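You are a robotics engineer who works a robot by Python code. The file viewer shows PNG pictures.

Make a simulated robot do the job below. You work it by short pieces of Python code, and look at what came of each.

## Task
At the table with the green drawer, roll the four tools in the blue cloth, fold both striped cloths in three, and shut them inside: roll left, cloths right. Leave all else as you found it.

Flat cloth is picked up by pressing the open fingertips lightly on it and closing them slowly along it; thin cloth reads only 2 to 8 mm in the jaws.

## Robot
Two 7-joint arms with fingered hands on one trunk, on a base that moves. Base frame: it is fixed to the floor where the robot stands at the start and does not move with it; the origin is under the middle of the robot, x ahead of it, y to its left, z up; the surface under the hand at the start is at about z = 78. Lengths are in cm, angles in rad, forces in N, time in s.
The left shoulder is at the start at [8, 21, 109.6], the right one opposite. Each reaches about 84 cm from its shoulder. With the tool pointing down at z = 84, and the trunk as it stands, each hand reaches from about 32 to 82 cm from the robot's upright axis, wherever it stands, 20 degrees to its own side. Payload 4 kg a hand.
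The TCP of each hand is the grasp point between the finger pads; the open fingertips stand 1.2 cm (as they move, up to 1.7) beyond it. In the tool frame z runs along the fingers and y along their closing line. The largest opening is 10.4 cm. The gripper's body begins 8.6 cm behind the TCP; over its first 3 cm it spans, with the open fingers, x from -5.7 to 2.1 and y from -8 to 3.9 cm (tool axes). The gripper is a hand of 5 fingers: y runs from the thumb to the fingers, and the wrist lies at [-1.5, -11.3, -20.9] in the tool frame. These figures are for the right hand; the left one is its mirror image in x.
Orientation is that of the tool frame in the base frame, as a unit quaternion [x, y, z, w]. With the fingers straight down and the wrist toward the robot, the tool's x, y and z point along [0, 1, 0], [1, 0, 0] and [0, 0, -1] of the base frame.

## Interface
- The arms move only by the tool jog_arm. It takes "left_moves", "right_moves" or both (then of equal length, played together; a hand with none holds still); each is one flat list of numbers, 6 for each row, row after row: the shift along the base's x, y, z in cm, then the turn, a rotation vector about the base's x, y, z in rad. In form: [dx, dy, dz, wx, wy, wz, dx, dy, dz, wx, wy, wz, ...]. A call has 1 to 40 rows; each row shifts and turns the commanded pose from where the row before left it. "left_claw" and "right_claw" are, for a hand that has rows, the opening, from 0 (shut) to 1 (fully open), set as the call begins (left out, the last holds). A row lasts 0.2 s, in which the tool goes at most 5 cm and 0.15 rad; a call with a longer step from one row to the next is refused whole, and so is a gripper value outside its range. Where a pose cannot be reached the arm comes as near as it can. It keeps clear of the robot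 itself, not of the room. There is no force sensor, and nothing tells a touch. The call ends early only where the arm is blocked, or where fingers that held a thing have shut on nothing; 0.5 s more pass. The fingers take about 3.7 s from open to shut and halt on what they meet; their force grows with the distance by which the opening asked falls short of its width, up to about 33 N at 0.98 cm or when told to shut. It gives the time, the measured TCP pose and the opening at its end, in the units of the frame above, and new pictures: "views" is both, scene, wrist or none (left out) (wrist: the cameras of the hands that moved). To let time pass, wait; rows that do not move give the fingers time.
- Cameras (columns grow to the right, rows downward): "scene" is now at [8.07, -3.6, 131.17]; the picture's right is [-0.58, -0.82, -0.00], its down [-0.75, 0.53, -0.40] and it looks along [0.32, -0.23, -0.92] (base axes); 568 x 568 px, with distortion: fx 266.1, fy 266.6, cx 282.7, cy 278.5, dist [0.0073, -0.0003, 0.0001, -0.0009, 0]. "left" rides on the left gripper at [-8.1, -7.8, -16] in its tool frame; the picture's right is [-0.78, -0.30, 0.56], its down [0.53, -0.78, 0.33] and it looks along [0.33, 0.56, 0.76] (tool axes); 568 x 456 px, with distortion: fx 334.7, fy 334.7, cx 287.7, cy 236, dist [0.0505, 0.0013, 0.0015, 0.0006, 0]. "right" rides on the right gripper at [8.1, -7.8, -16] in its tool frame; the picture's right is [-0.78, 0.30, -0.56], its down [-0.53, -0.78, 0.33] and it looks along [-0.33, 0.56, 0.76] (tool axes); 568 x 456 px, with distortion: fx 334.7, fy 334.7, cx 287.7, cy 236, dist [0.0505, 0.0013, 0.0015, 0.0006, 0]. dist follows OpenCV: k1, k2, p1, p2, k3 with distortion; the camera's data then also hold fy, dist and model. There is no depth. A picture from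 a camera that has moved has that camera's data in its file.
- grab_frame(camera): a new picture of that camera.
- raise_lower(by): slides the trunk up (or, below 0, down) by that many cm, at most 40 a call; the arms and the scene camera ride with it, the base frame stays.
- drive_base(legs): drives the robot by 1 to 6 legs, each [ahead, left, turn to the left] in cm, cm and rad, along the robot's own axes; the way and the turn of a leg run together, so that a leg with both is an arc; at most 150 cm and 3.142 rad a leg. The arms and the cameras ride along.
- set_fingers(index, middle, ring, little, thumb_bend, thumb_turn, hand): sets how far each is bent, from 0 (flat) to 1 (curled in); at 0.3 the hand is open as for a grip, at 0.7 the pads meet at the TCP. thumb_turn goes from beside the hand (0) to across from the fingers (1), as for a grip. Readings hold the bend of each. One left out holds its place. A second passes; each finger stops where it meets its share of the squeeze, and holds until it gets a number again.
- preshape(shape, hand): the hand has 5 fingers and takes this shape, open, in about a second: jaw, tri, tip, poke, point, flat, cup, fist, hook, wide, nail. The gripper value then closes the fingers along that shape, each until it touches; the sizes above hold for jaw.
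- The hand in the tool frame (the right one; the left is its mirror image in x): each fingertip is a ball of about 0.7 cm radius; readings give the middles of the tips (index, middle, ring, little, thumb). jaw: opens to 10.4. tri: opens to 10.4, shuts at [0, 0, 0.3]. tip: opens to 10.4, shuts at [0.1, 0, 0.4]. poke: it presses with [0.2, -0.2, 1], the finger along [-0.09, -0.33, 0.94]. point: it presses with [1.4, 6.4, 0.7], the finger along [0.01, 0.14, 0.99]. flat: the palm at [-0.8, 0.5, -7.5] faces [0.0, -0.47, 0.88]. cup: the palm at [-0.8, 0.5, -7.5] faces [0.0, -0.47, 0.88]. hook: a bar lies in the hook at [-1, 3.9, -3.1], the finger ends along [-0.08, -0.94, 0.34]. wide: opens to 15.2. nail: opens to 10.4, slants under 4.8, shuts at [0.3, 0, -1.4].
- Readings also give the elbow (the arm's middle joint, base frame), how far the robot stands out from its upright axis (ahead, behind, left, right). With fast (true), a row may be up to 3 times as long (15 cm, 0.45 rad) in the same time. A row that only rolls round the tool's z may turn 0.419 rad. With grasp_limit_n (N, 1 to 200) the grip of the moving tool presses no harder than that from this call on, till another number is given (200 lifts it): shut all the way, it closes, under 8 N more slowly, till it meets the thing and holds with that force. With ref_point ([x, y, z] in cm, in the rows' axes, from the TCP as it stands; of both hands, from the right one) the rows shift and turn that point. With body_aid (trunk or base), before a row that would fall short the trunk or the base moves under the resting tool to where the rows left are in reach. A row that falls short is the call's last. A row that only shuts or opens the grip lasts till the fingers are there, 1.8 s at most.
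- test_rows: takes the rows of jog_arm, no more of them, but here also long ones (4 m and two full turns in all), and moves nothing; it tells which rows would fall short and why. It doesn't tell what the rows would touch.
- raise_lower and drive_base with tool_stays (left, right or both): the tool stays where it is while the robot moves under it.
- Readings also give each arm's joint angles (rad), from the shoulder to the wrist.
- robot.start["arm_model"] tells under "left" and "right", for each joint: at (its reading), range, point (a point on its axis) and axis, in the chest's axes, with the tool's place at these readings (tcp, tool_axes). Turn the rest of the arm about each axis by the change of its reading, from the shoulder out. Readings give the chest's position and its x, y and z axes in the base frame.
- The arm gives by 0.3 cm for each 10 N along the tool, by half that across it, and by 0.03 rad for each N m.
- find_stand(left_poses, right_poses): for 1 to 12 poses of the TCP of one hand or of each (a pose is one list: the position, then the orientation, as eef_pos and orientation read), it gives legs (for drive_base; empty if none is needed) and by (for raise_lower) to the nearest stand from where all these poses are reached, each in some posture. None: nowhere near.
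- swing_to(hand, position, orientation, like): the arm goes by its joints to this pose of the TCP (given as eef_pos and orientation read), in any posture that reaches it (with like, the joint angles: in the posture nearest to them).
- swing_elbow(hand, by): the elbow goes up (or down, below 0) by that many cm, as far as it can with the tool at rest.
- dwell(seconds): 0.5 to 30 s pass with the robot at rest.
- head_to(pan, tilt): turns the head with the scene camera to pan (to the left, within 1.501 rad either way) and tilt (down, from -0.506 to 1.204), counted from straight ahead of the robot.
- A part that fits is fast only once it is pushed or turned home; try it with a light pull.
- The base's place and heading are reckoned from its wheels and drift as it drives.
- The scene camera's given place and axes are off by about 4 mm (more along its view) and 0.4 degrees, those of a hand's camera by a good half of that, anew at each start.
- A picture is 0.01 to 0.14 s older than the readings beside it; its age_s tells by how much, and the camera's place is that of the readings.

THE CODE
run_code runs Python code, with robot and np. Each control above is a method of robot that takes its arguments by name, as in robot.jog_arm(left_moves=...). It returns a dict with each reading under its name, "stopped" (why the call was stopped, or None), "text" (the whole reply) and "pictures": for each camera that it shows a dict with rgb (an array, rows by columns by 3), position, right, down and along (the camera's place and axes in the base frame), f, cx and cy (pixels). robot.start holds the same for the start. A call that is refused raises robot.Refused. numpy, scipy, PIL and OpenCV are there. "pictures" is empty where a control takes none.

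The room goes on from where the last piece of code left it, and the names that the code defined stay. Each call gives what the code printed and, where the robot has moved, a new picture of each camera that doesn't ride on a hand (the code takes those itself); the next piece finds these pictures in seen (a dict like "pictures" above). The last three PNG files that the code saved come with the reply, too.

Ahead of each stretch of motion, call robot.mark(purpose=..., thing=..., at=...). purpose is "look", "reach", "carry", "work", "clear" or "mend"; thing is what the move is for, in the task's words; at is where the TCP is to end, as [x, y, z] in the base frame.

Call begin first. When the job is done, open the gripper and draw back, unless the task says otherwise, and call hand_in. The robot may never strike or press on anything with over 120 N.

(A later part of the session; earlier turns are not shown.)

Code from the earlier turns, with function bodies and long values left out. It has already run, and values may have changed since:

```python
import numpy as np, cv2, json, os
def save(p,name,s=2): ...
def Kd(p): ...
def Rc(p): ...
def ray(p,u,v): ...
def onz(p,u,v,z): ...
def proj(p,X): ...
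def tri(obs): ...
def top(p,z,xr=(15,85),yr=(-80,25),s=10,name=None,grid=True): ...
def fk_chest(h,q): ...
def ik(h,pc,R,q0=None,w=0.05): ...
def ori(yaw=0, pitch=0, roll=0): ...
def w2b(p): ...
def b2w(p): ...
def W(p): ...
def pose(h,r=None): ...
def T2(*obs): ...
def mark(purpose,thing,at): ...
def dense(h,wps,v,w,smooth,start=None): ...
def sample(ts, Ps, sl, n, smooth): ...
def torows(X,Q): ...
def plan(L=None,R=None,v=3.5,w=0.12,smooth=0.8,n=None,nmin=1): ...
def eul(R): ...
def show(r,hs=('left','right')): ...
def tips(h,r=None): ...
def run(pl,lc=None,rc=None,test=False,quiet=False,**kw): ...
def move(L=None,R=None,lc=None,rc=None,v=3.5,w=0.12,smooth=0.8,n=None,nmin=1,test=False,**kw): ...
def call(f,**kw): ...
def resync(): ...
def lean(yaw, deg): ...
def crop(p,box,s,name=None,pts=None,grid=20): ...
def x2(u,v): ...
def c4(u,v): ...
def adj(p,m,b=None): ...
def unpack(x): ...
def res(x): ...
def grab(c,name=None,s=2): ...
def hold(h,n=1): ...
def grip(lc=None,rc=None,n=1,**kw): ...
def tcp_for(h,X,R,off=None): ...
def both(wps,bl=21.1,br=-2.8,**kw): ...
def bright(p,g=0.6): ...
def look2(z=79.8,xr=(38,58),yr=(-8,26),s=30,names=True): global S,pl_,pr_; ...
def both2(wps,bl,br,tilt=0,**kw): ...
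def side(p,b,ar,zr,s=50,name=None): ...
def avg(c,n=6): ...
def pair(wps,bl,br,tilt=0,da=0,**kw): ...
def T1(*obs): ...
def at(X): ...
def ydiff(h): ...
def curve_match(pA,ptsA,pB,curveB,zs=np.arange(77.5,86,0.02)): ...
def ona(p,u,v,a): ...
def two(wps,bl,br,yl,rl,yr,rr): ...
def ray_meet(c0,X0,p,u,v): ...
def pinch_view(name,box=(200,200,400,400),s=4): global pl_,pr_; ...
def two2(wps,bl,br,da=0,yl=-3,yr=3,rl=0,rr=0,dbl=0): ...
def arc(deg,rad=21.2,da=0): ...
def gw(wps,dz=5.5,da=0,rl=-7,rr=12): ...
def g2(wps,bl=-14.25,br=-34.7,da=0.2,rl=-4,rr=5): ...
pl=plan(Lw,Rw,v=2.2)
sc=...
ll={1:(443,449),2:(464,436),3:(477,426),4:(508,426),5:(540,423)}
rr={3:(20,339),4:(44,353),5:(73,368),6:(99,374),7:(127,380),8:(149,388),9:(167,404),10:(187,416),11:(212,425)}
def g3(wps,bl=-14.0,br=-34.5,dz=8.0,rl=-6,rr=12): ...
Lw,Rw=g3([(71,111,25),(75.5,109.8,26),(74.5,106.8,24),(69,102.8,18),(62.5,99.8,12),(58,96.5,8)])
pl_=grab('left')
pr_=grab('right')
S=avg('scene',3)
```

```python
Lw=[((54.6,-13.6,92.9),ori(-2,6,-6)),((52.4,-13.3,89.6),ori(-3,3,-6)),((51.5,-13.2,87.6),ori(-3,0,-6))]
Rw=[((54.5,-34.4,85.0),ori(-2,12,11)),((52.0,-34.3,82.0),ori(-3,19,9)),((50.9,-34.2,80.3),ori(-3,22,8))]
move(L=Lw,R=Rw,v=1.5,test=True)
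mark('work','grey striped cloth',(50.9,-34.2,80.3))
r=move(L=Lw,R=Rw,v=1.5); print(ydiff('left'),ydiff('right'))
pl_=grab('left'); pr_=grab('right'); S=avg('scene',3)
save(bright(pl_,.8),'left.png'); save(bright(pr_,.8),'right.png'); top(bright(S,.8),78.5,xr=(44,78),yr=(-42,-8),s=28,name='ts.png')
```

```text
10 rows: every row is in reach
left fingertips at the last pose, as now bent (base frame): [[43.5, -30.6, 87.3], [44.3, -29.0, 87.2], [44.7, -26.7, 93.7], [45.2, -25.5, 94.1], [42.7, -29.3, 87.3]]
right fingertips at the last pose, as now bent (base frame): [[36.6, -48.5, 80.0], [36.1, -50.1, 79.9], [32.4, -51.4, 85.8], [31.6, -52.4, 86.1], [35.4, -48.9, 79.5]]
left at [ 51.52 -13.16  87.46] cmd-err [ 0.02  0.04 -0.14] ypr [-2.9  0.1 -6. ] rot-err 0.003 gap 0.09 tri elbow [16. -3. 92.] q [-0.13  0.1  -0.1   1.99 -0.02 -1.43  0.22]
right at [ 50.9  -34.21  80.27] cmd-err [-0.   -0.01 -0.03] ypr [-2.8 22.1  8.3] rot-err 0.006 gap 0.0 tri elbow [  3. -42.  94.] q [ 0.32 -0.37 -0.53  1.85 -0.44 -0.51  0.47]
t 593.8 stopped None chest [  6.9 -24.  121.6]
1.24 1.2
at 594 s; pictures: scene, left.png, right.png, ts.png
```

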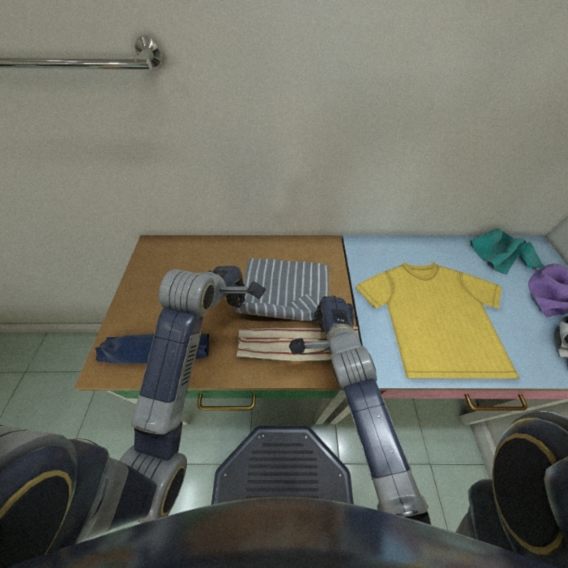

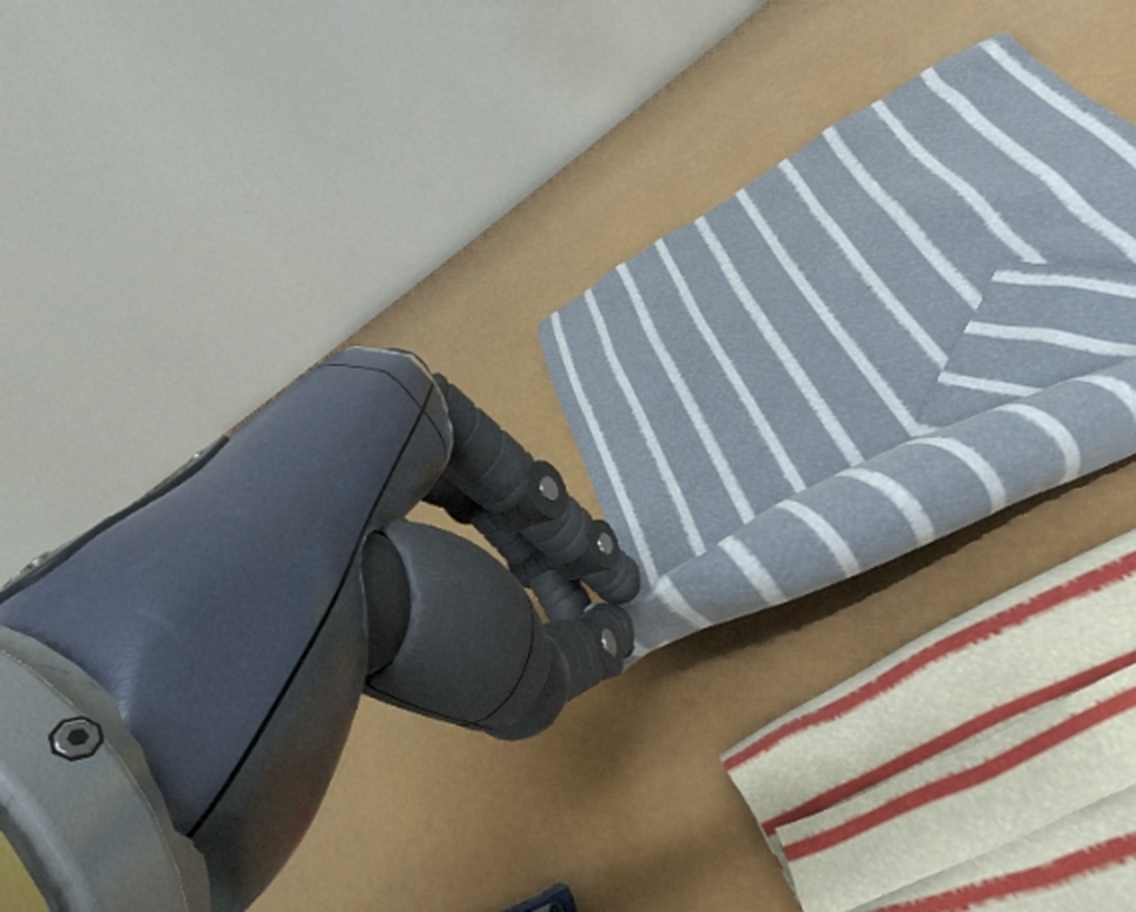

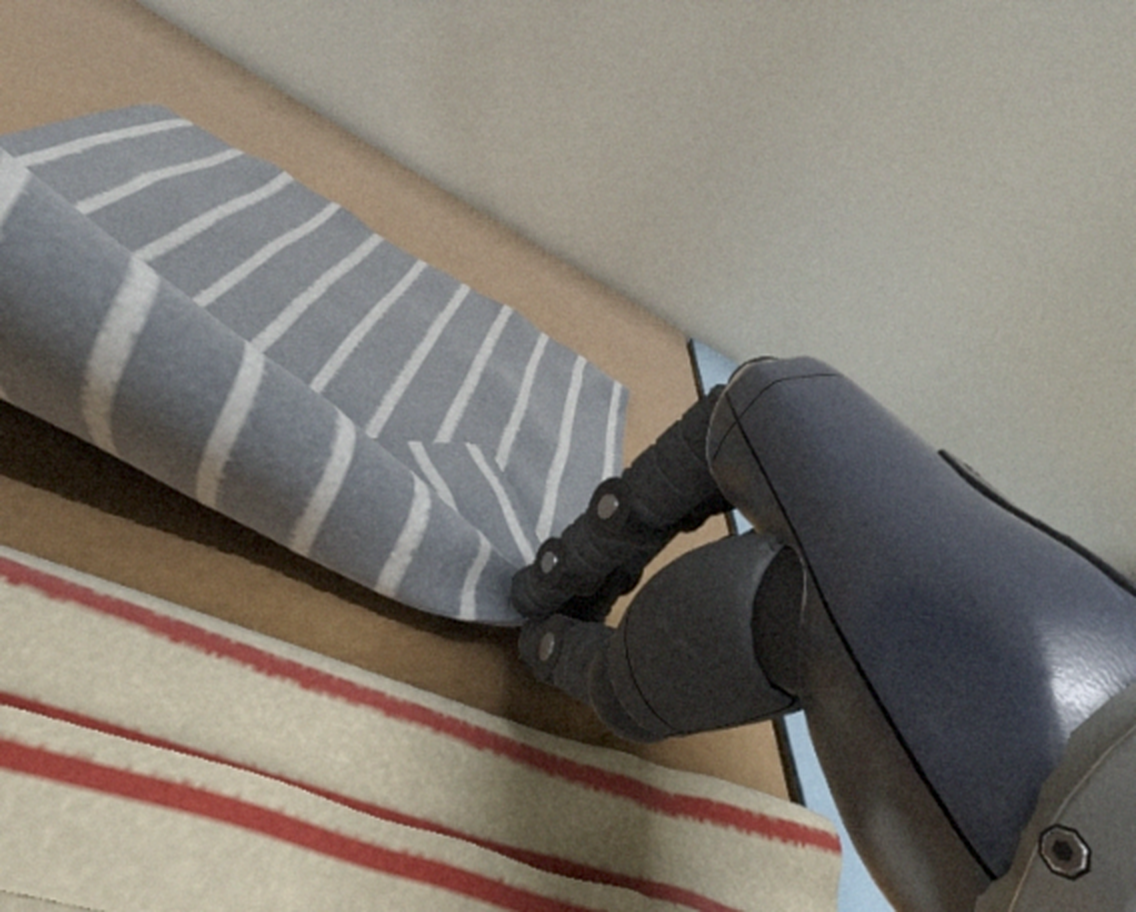

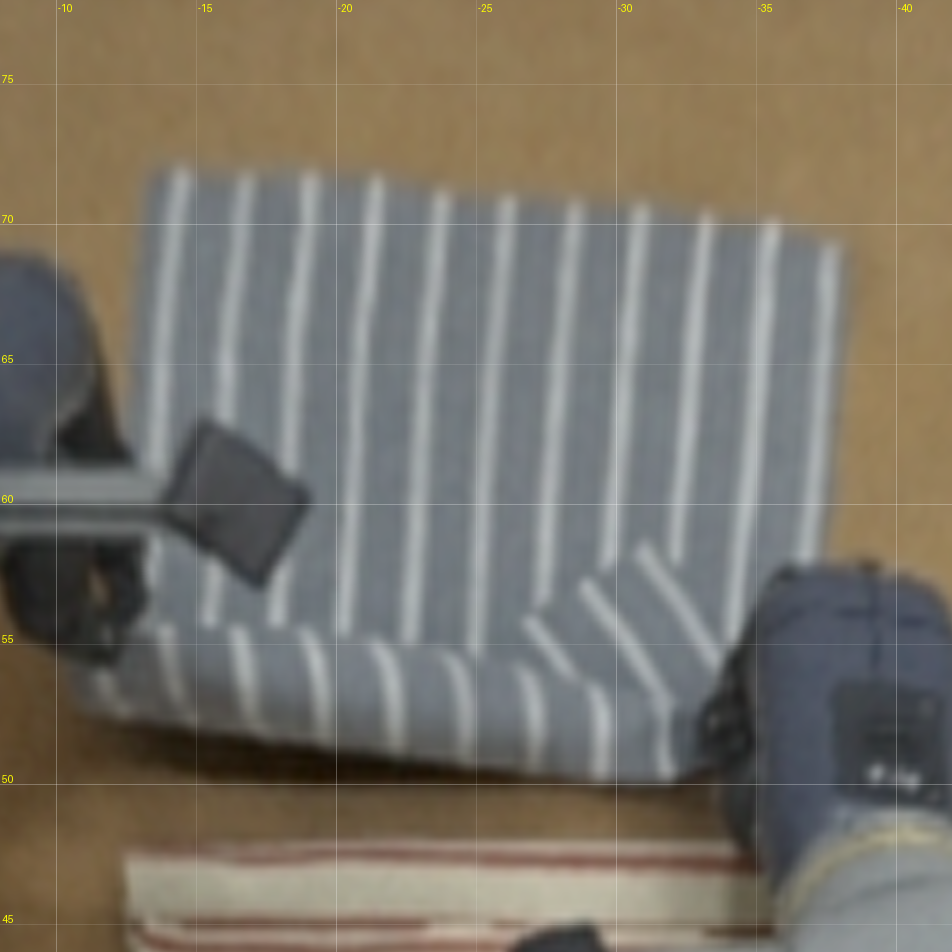

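```python
Lw=[((54.5,-13.3,86.8),ori(-4,0,-6)),((57.7,-13.5,84.3),ori(-5,0,-6)),((59.7,-13.6,81.3),ori(-5,0,-5))]
Rw=[((50.6,-34.2,80.6),ori(-4,25,8))]
mark('work','grey striped cloth',(59.7,-13.6,81.3))
r=move(L=Lw,R=Rw,v=1.4); print(ydiff('left'),ydiff('right'))
pl_=grab('left'); pr_=grab('right'); S=avg('scene',3)
save(bright(pl_,.8),'left.png'); save(bright(pr_,.8),'right.png'); top(bright(S,.8),78.5,xr=(44,78),yr=(-42,-8),s=28,name='ts.png')
```

```text
left at [ 59.64 -13.54  81.18] cmd-err [-0.06  0.06 -0.12] ypr [-5.3 -0.1 -5. ] rot-err 0.005 gap 0.09 tri elbow [21. -4. 92.] q [-0.11  0.26 -0.08  1.57  0.03 -1.18  0.13]
right at [ 50.64 -34.17  80.59] cmd-err [ 0.04  0.03 -0.01] ypr [-3.9 24.8  7.8] rot-err 0.005 gap 0.0 tri elbow [  1. -41.  95.] q [ 0.41 -0.43 -0.59  1.85 -0.56 -0.43  0.52]
t 596.3 stopped None chest [  6.9 -24.  121.7]
1.24 1.2
at 596 s; pictures: scene, left.png, right.png, ts.png
```

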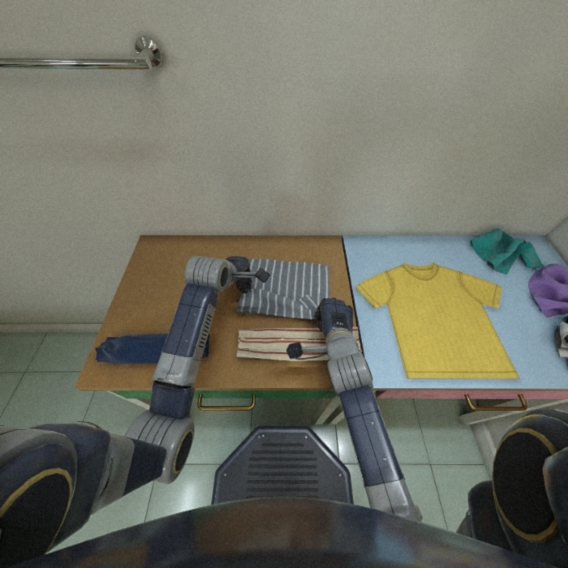

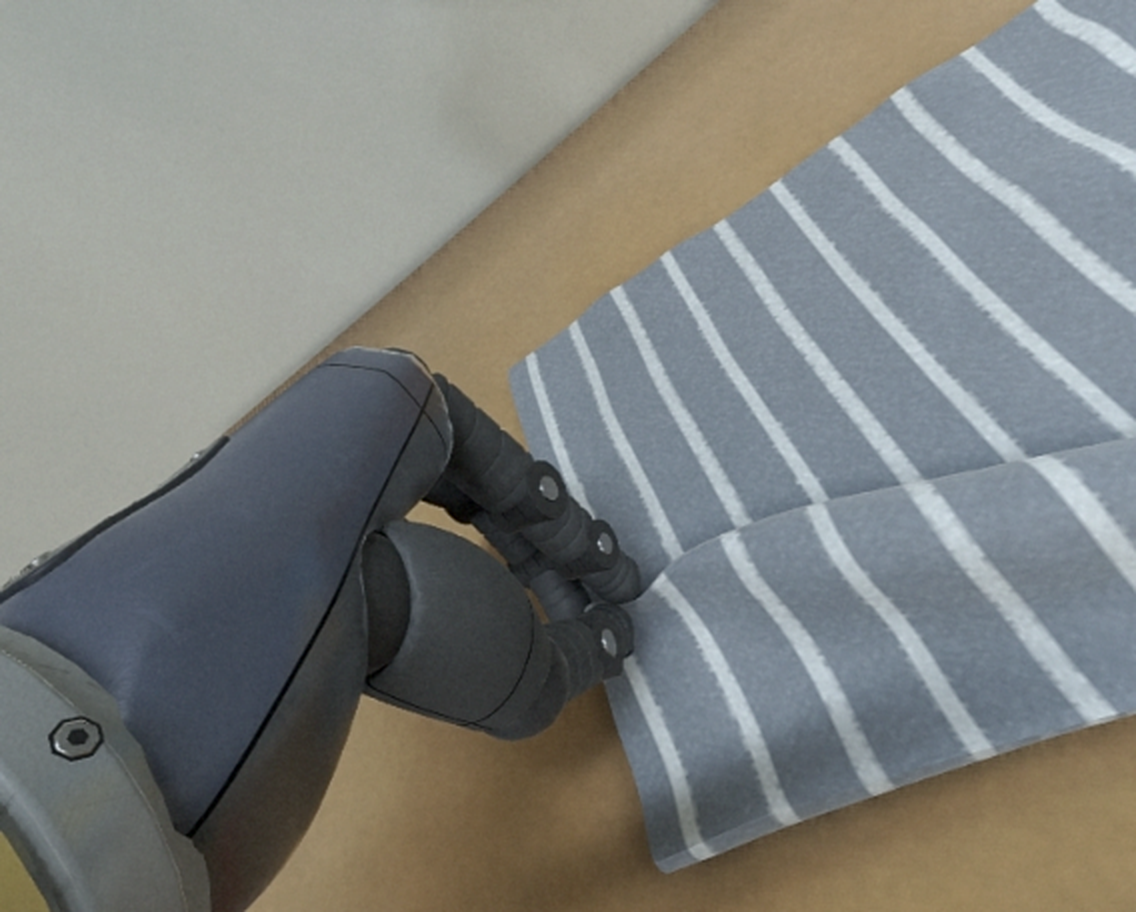

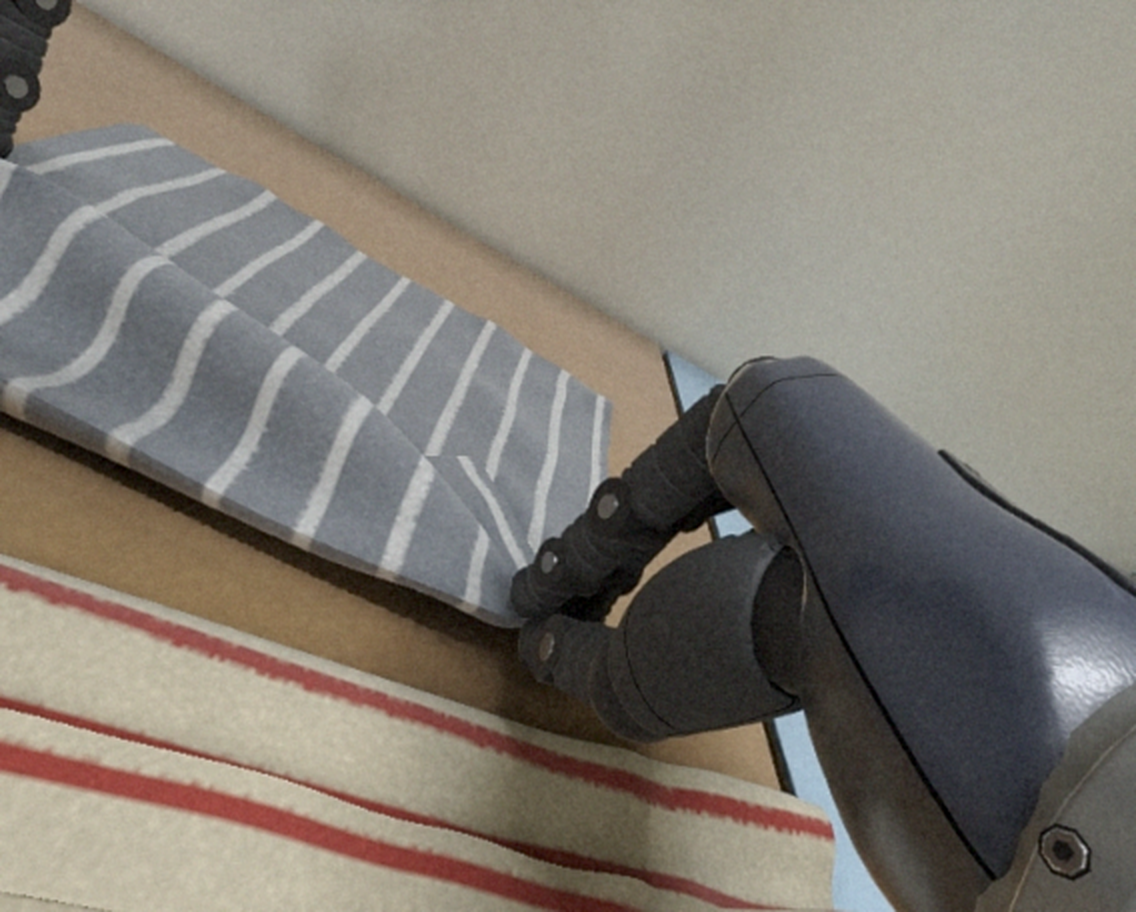

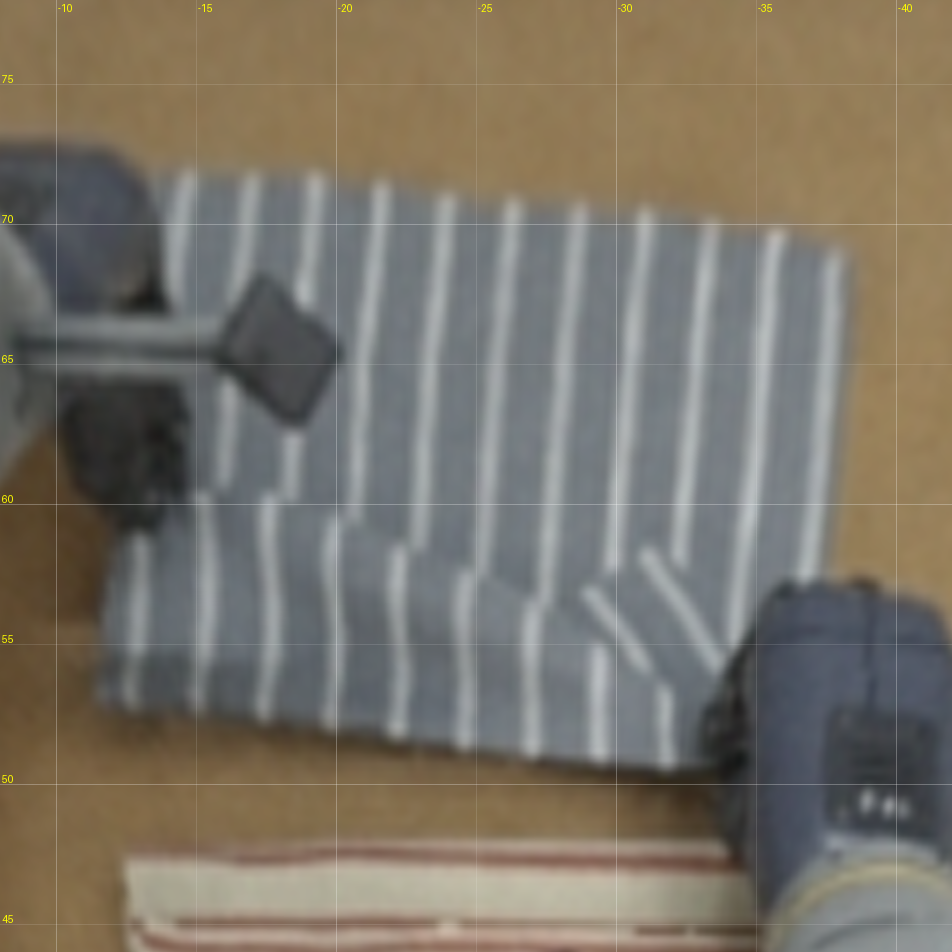

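```python
Lw=[((60.2,-13.7,79.7),ori(-5,0,-5))]
Rw=[((53,-33.2,85),ori(-2,18,9)),((57,-31.8,88.8),ori(3,12,10)),((59,-31.5,89.8),ori(5,12,10))]
mark('mend','grey striped cloth',(59,-31.5,89.8))
r=move(L=Lw,R=Rw,v=1.6); print(ydiff('left'),ydiff('right'))
pl_=grab('left'); pr_=grab('right'); S=avg('scene',3)
save(bright(pl_,.8),'left.png'); save(bright(pr_,.8),'right.png'); top(bright(S,.8),78.5,xr=(44,78),yr=(-42,-8),s=28,name='ts.png')
```

```text
left at [ 60.18 -13.66  79.57] cmd-err [-0.02  0.04 -0.13] ypr [-5.3 -0.1 -5. ] rot-err 0.005 gap 0.09 tri elbow [21. -4. 92.] q [-0.11  0.26 -0.08  1.52  0.03 -1.13  0.14]
right at [ 58.97 -31.51  89.84] cmd-err [-0.03 -0.01  0.04] ypr [ 4.7 12.  10.1] rot-err 0.005 gap 0.0 tri elbow [ 20. -48.  92.] q [ 0.3   0.26 -0.66  1.84  0.03 -1.18  0.4 ]
t 598.7 stopped None chest [  7.  -24.  121.7]
1.24 1.2
at 599 s; pictures: scene, left.png, right.png, ts.png
```

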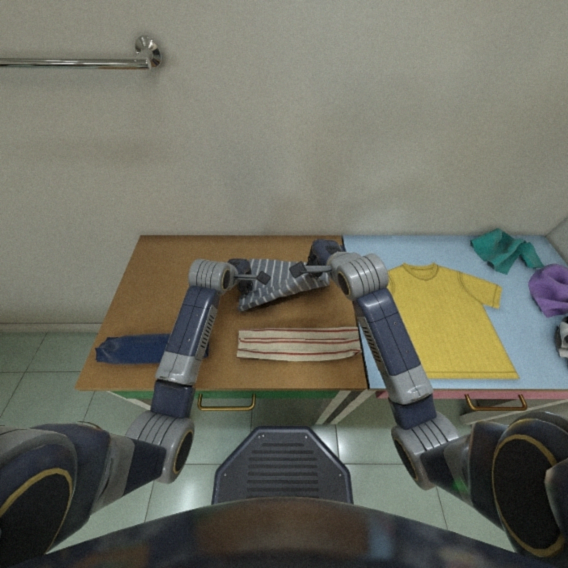

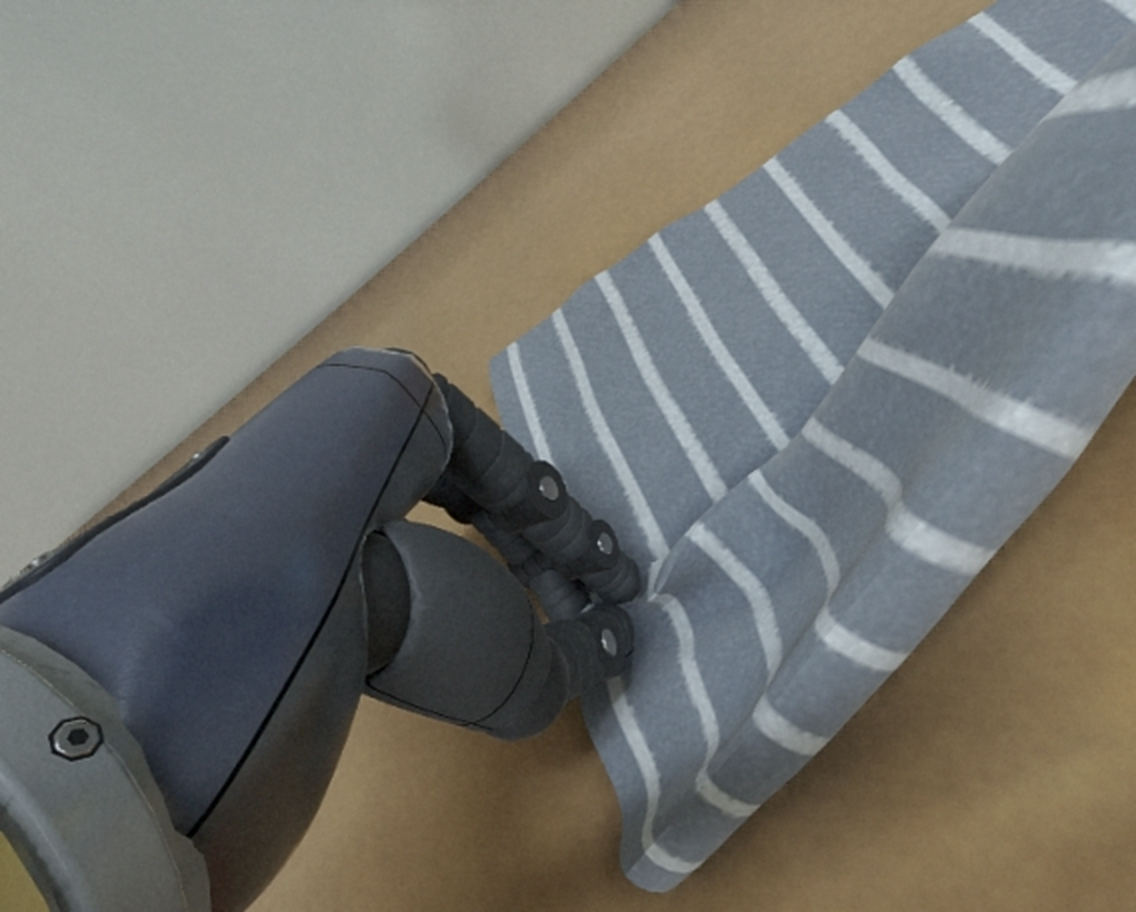

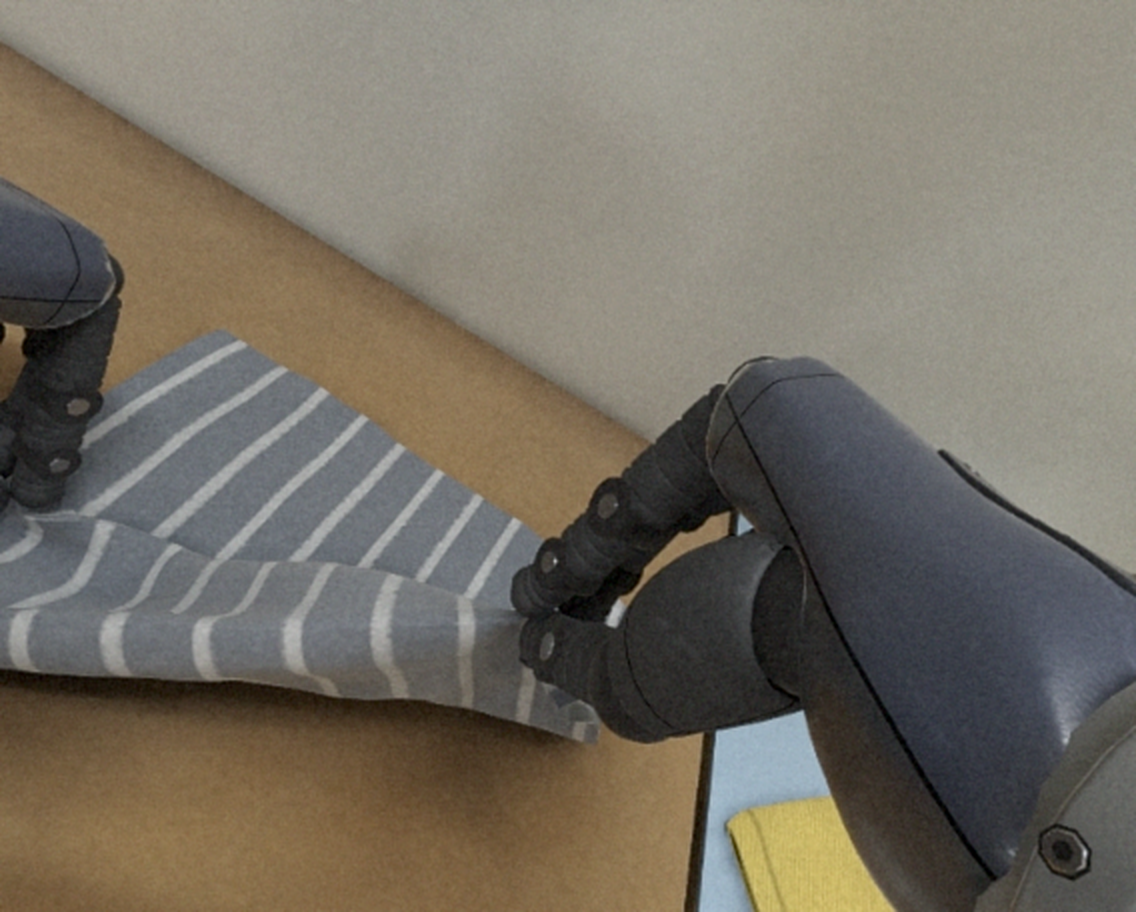

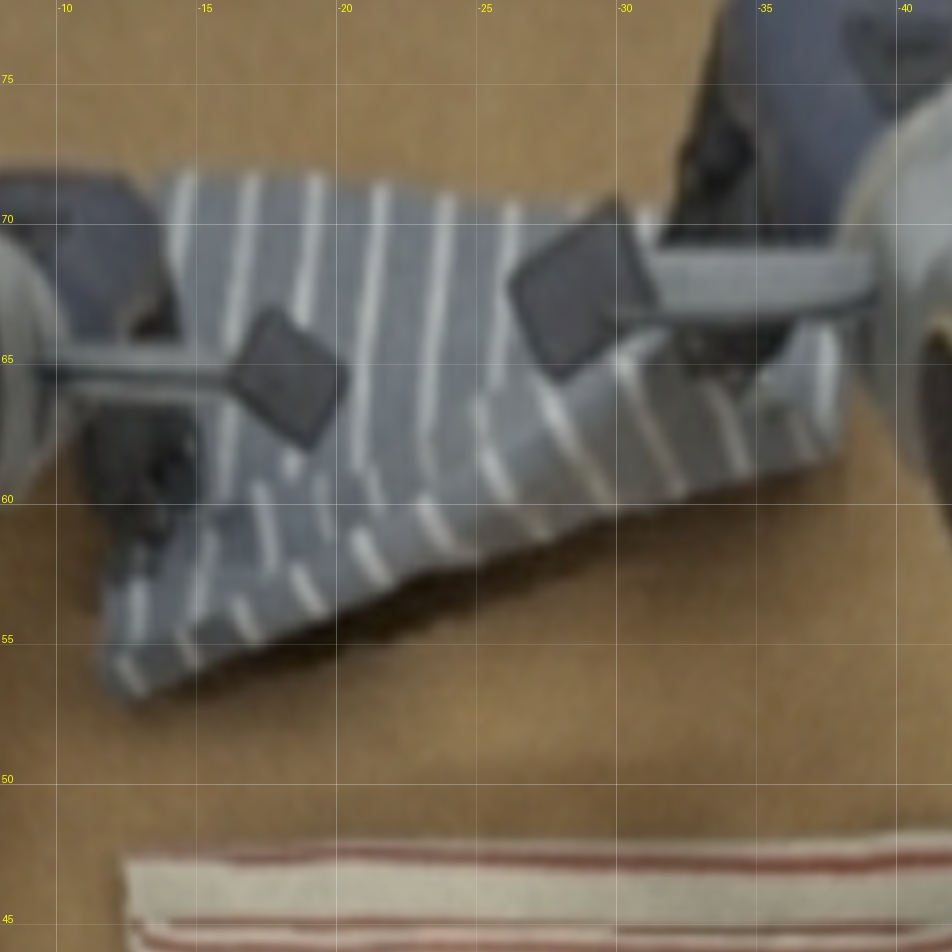

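```python
Rw=[((56,-32.6,88),ori(2,16,10)),((53,-33.7,84.6),ori(-1,22,9)),((51.2,-34.3,82),ori(-3,26,8)),((50.3,-34.5,80.5),ori(-4,26,8))]
mark('mend','grey striped cloth',(50.3,-34.5,80.5))
r=move(R=Rw,v=1.4); print(ydiff('left'),ydiff('right'))
pl_=grab('left'); pr_=grab('right'); S=avg('scene',3)
save(bright(pl_,.8),'left.png'); save(bright(pr_,.8),'right.png'); top(bright(S,.8),78.5,xr=(44,78),yr=(-42,-8),s=28,name='ts.png')
```

```text
right at [ 50.26 -34.48  80.5 ] cmd-err [-0.04  0.02  0.  ] ypr [-3.9 25.9  8.1] rot-err 0.002 gap 0.0 tri elbow [  1. -39.  96.] q [ 0.46 -0.47 -0.59  1.84 -0.53 -0.36  0.46]
t 601.6 stopped None chest [  6.9 -24.  121.7]
1.24 1.2
at 602 s; pictures: scene, left.png, right.png, ts.png
```

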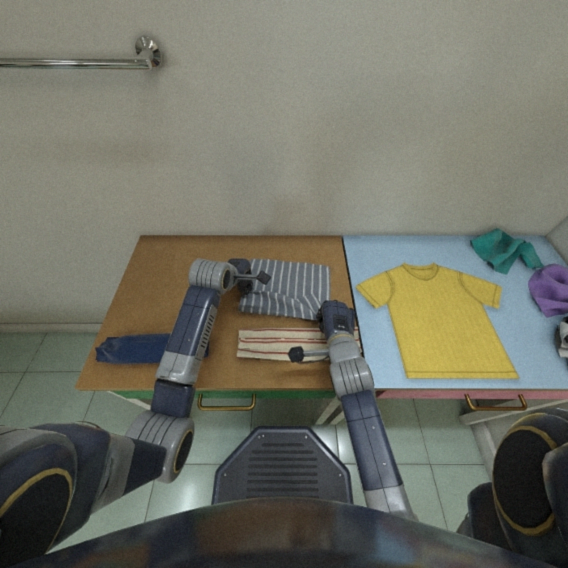

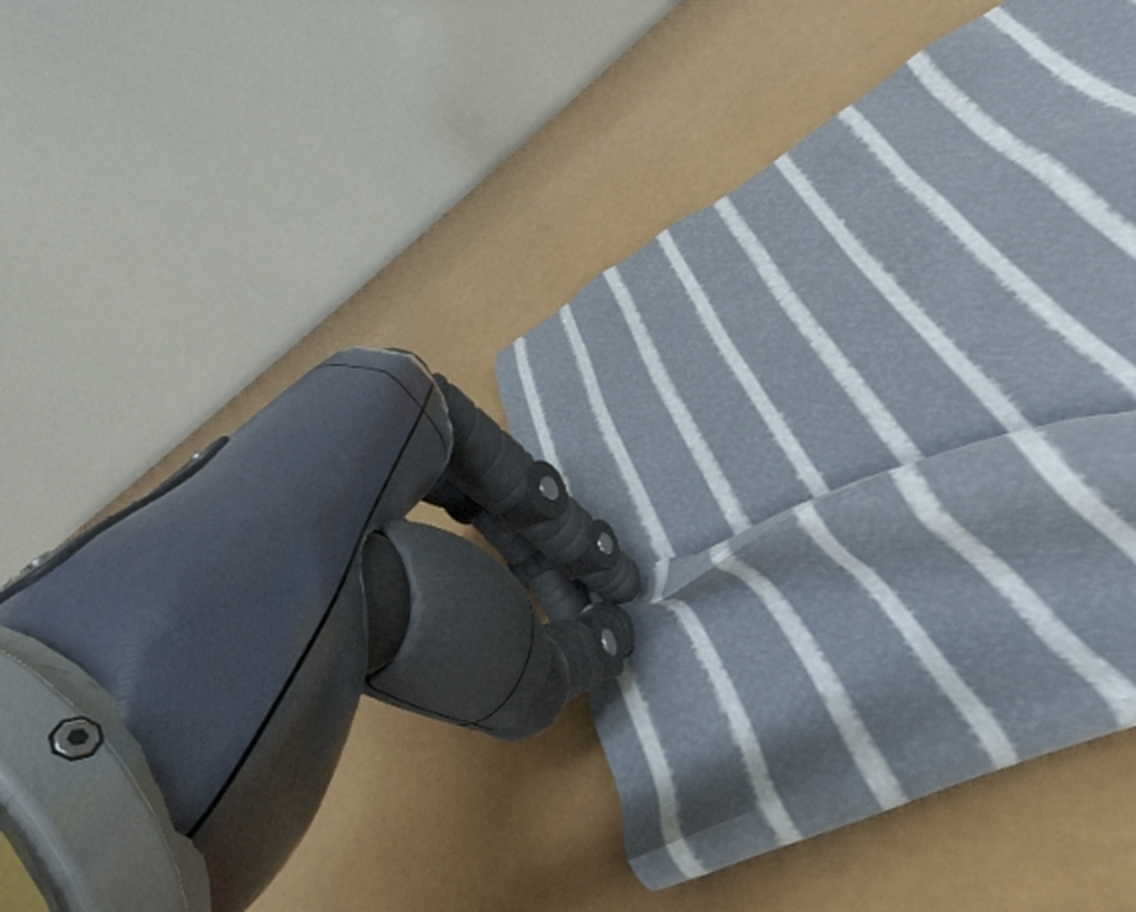

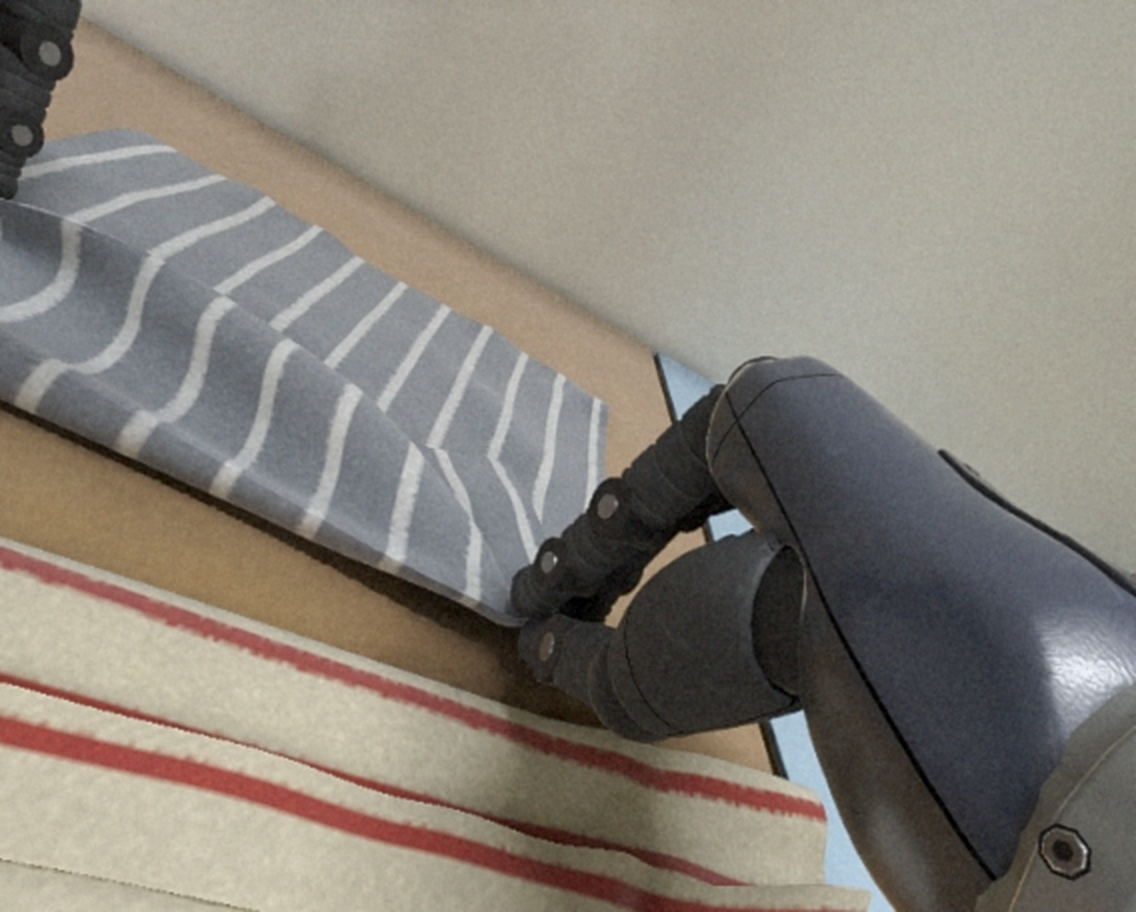

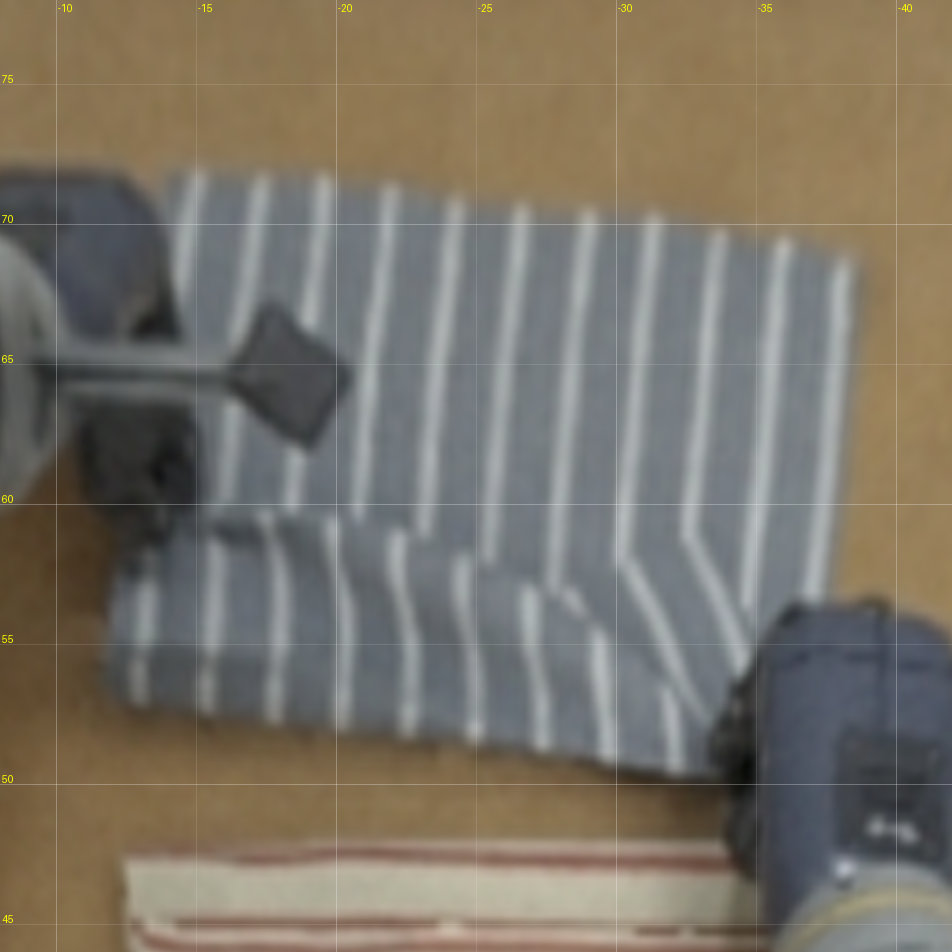

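```python
r=move(L=[((61.4,-13.8,79.45),ori(-5,0,-5))],lc=2.6,n=5)
mark('reach','grey striped cloth',(54,-13.4,79.3))
r=move(L=[((60.5,-13.7,83),ori(-5,3,-5),1.8),((54.5,-13.4,84),ori(-5,12,-5))],lc=3.0,v=2.2)
pl_=avg('left',3); pr_=avg('right',3); S=avg('scene',4)
save(bright(pl_,.8),'left.png'); save(bright(pr_,.8),'right.png'); top(bright(S,.8),78.5,xr=(44,78),yr=(-42,-8),s=28,name='ts.png')
```

```text
left at [ 61.34 -13.72  79.41] cmd-err [-0.06  0.08 -0.04] ypr [-5.3  0.1 -5. ] rot-err 0.005 gap 2.57 tri elbow [22. -4. 92.] q [-0.11  0.3  -0.08  1.46  0.03 -1.11  0.13]
t 603.1 stopped None chest [  6.8 -24.  121.7]
left at [ 54.47 -13.36  83.92] cmd-err [-0.03  0.04 -0.08] ypr [-5.3 11.9 -4.9] rot-err 0.005 gap 2.98 tri elbow [12. -2. 92.] q [-0.13 -0.04 -0.1   1.88 -0.07 -1.    0.19]
t 604.8 stopped None chest [  6.8 -24.  121.7]
at 605 s; pictures: scene, left.png, right.png, ts.png
```

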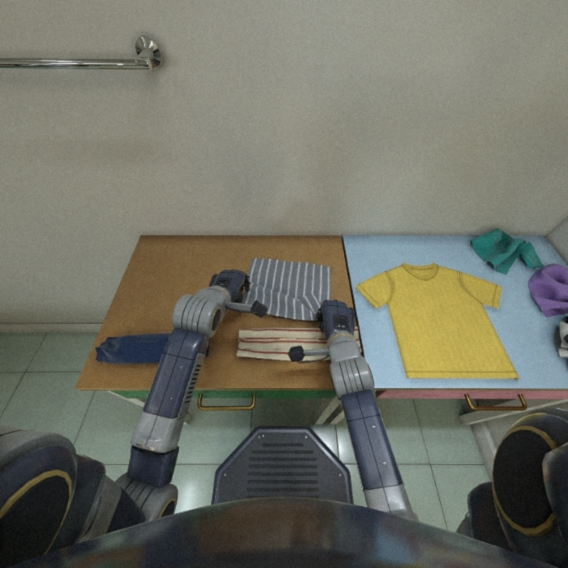

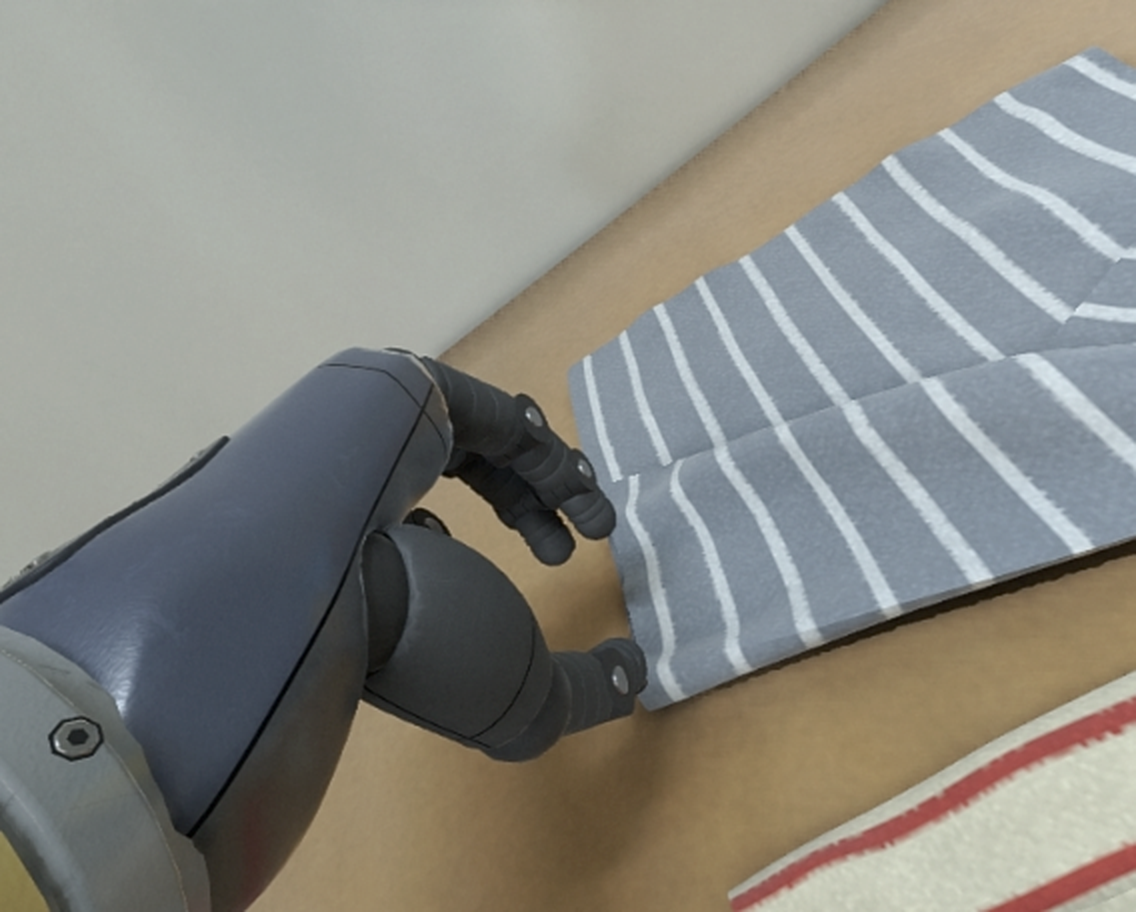

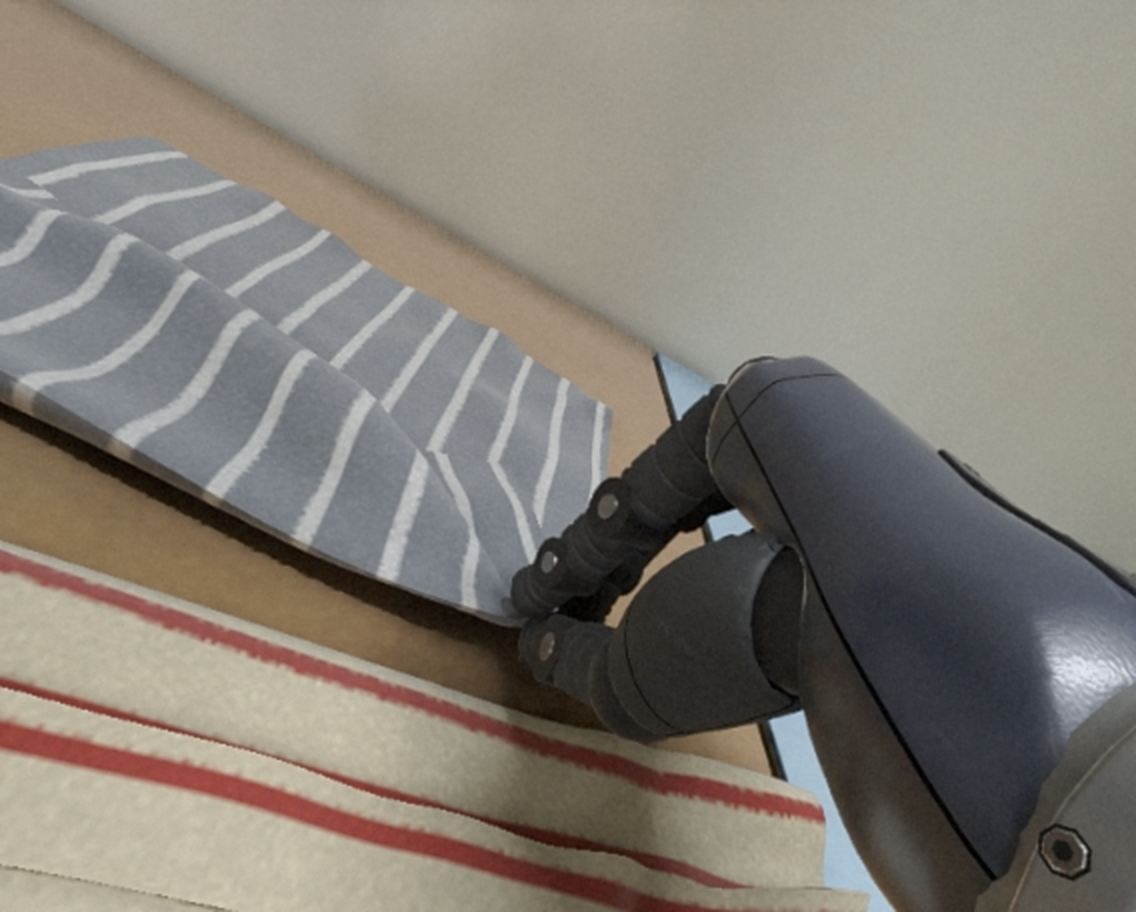

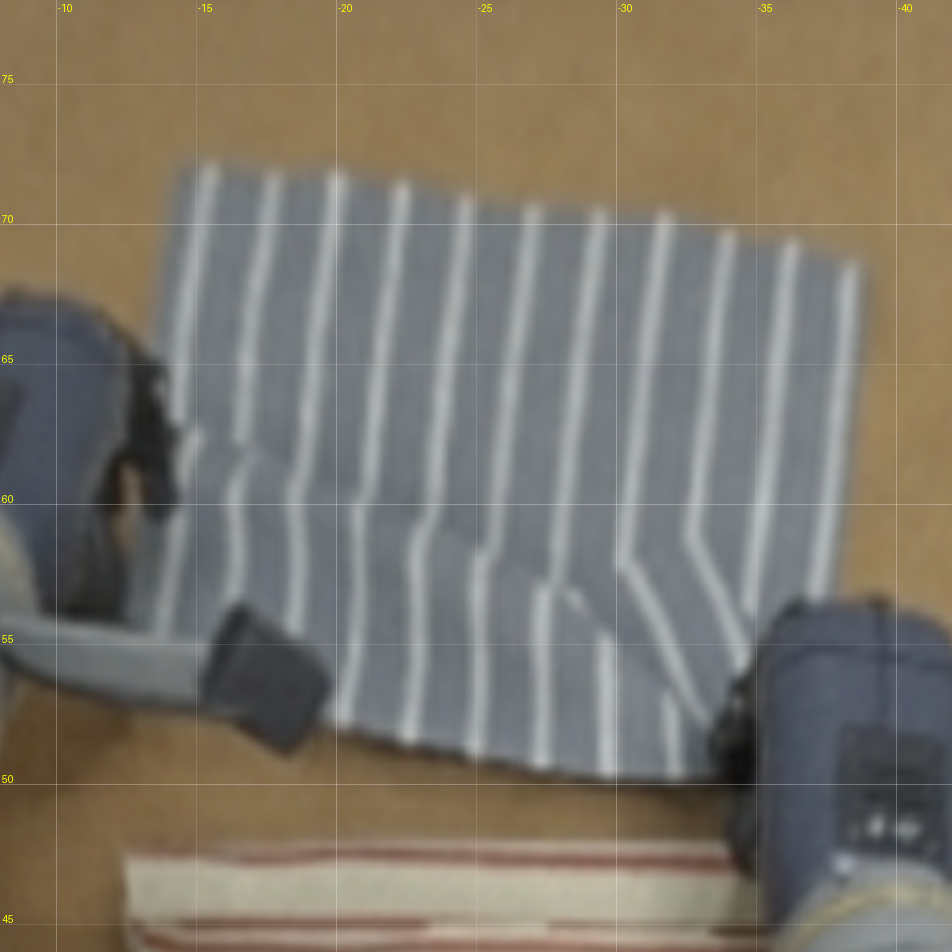

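```python
top(bright(pl_,.8),78.9,xr=(48,68),yr=(-28,-8),s=45,name='tl.png')
print(T1((pl_,496,291),(pr_,10,192)),T1((pl_,545,277),(pr_,60,219)))
print(T1((pl_,448,307),(pr_,10,192)),T1((pl_,496,291),(pr_,60,219)),T1((pl_,545,277),(pr_,107,247)))
crop(bright(pl_,.7),(300,290,460,380),7,'c1.png',grid=10)
for z in (78.3,79,79.5,80): print(z,onz(pl_,338,350,z).round(1),onz(pl_,371,336,z).round(1),onz(pl_,408,322,z).round(1))
```

```text
(array([ 49.38, -21.8 ,  81.95]), [[-1.3, 13.1], [18.3, -4.6]]) (array([ 49.04, -23.68,  81.83]), [[-1.7, 12.7], [15.2, -4.8]])
(array([ 51.4 , -20.26,  79.56]), [[0.2, -0.9], [-1.4, 0.2]]) (array([ 50.89, -22.64,  79.59]), [[0.0, -0.0], [-0.0, 0.0]]) (array([ 50.6 , -24.94,  79.16]), [[0.3, -1.2], [-1.3, 0.4]])
78.3 [ 53.  -13.   78.3] [ 52.7 -15.4  78.3] [ 52.3 -17.9  78.3]
79 [ 52.6 -13.2  79. ] [ 52.3 -15.5  79. ] [ 52.  -17.9  79. ]
79.5 [ 52.4 -13.4  79.5] [ 52.1 -15.6  79.5] [ 51.7 -17.9  79.5]
80 [ 52.1 -13.5  80. ] [ 51.8 -15.7  80. ] [ 51.5 -18.   80. ]
at 605 s; pictures: tl.png, c1.png
```

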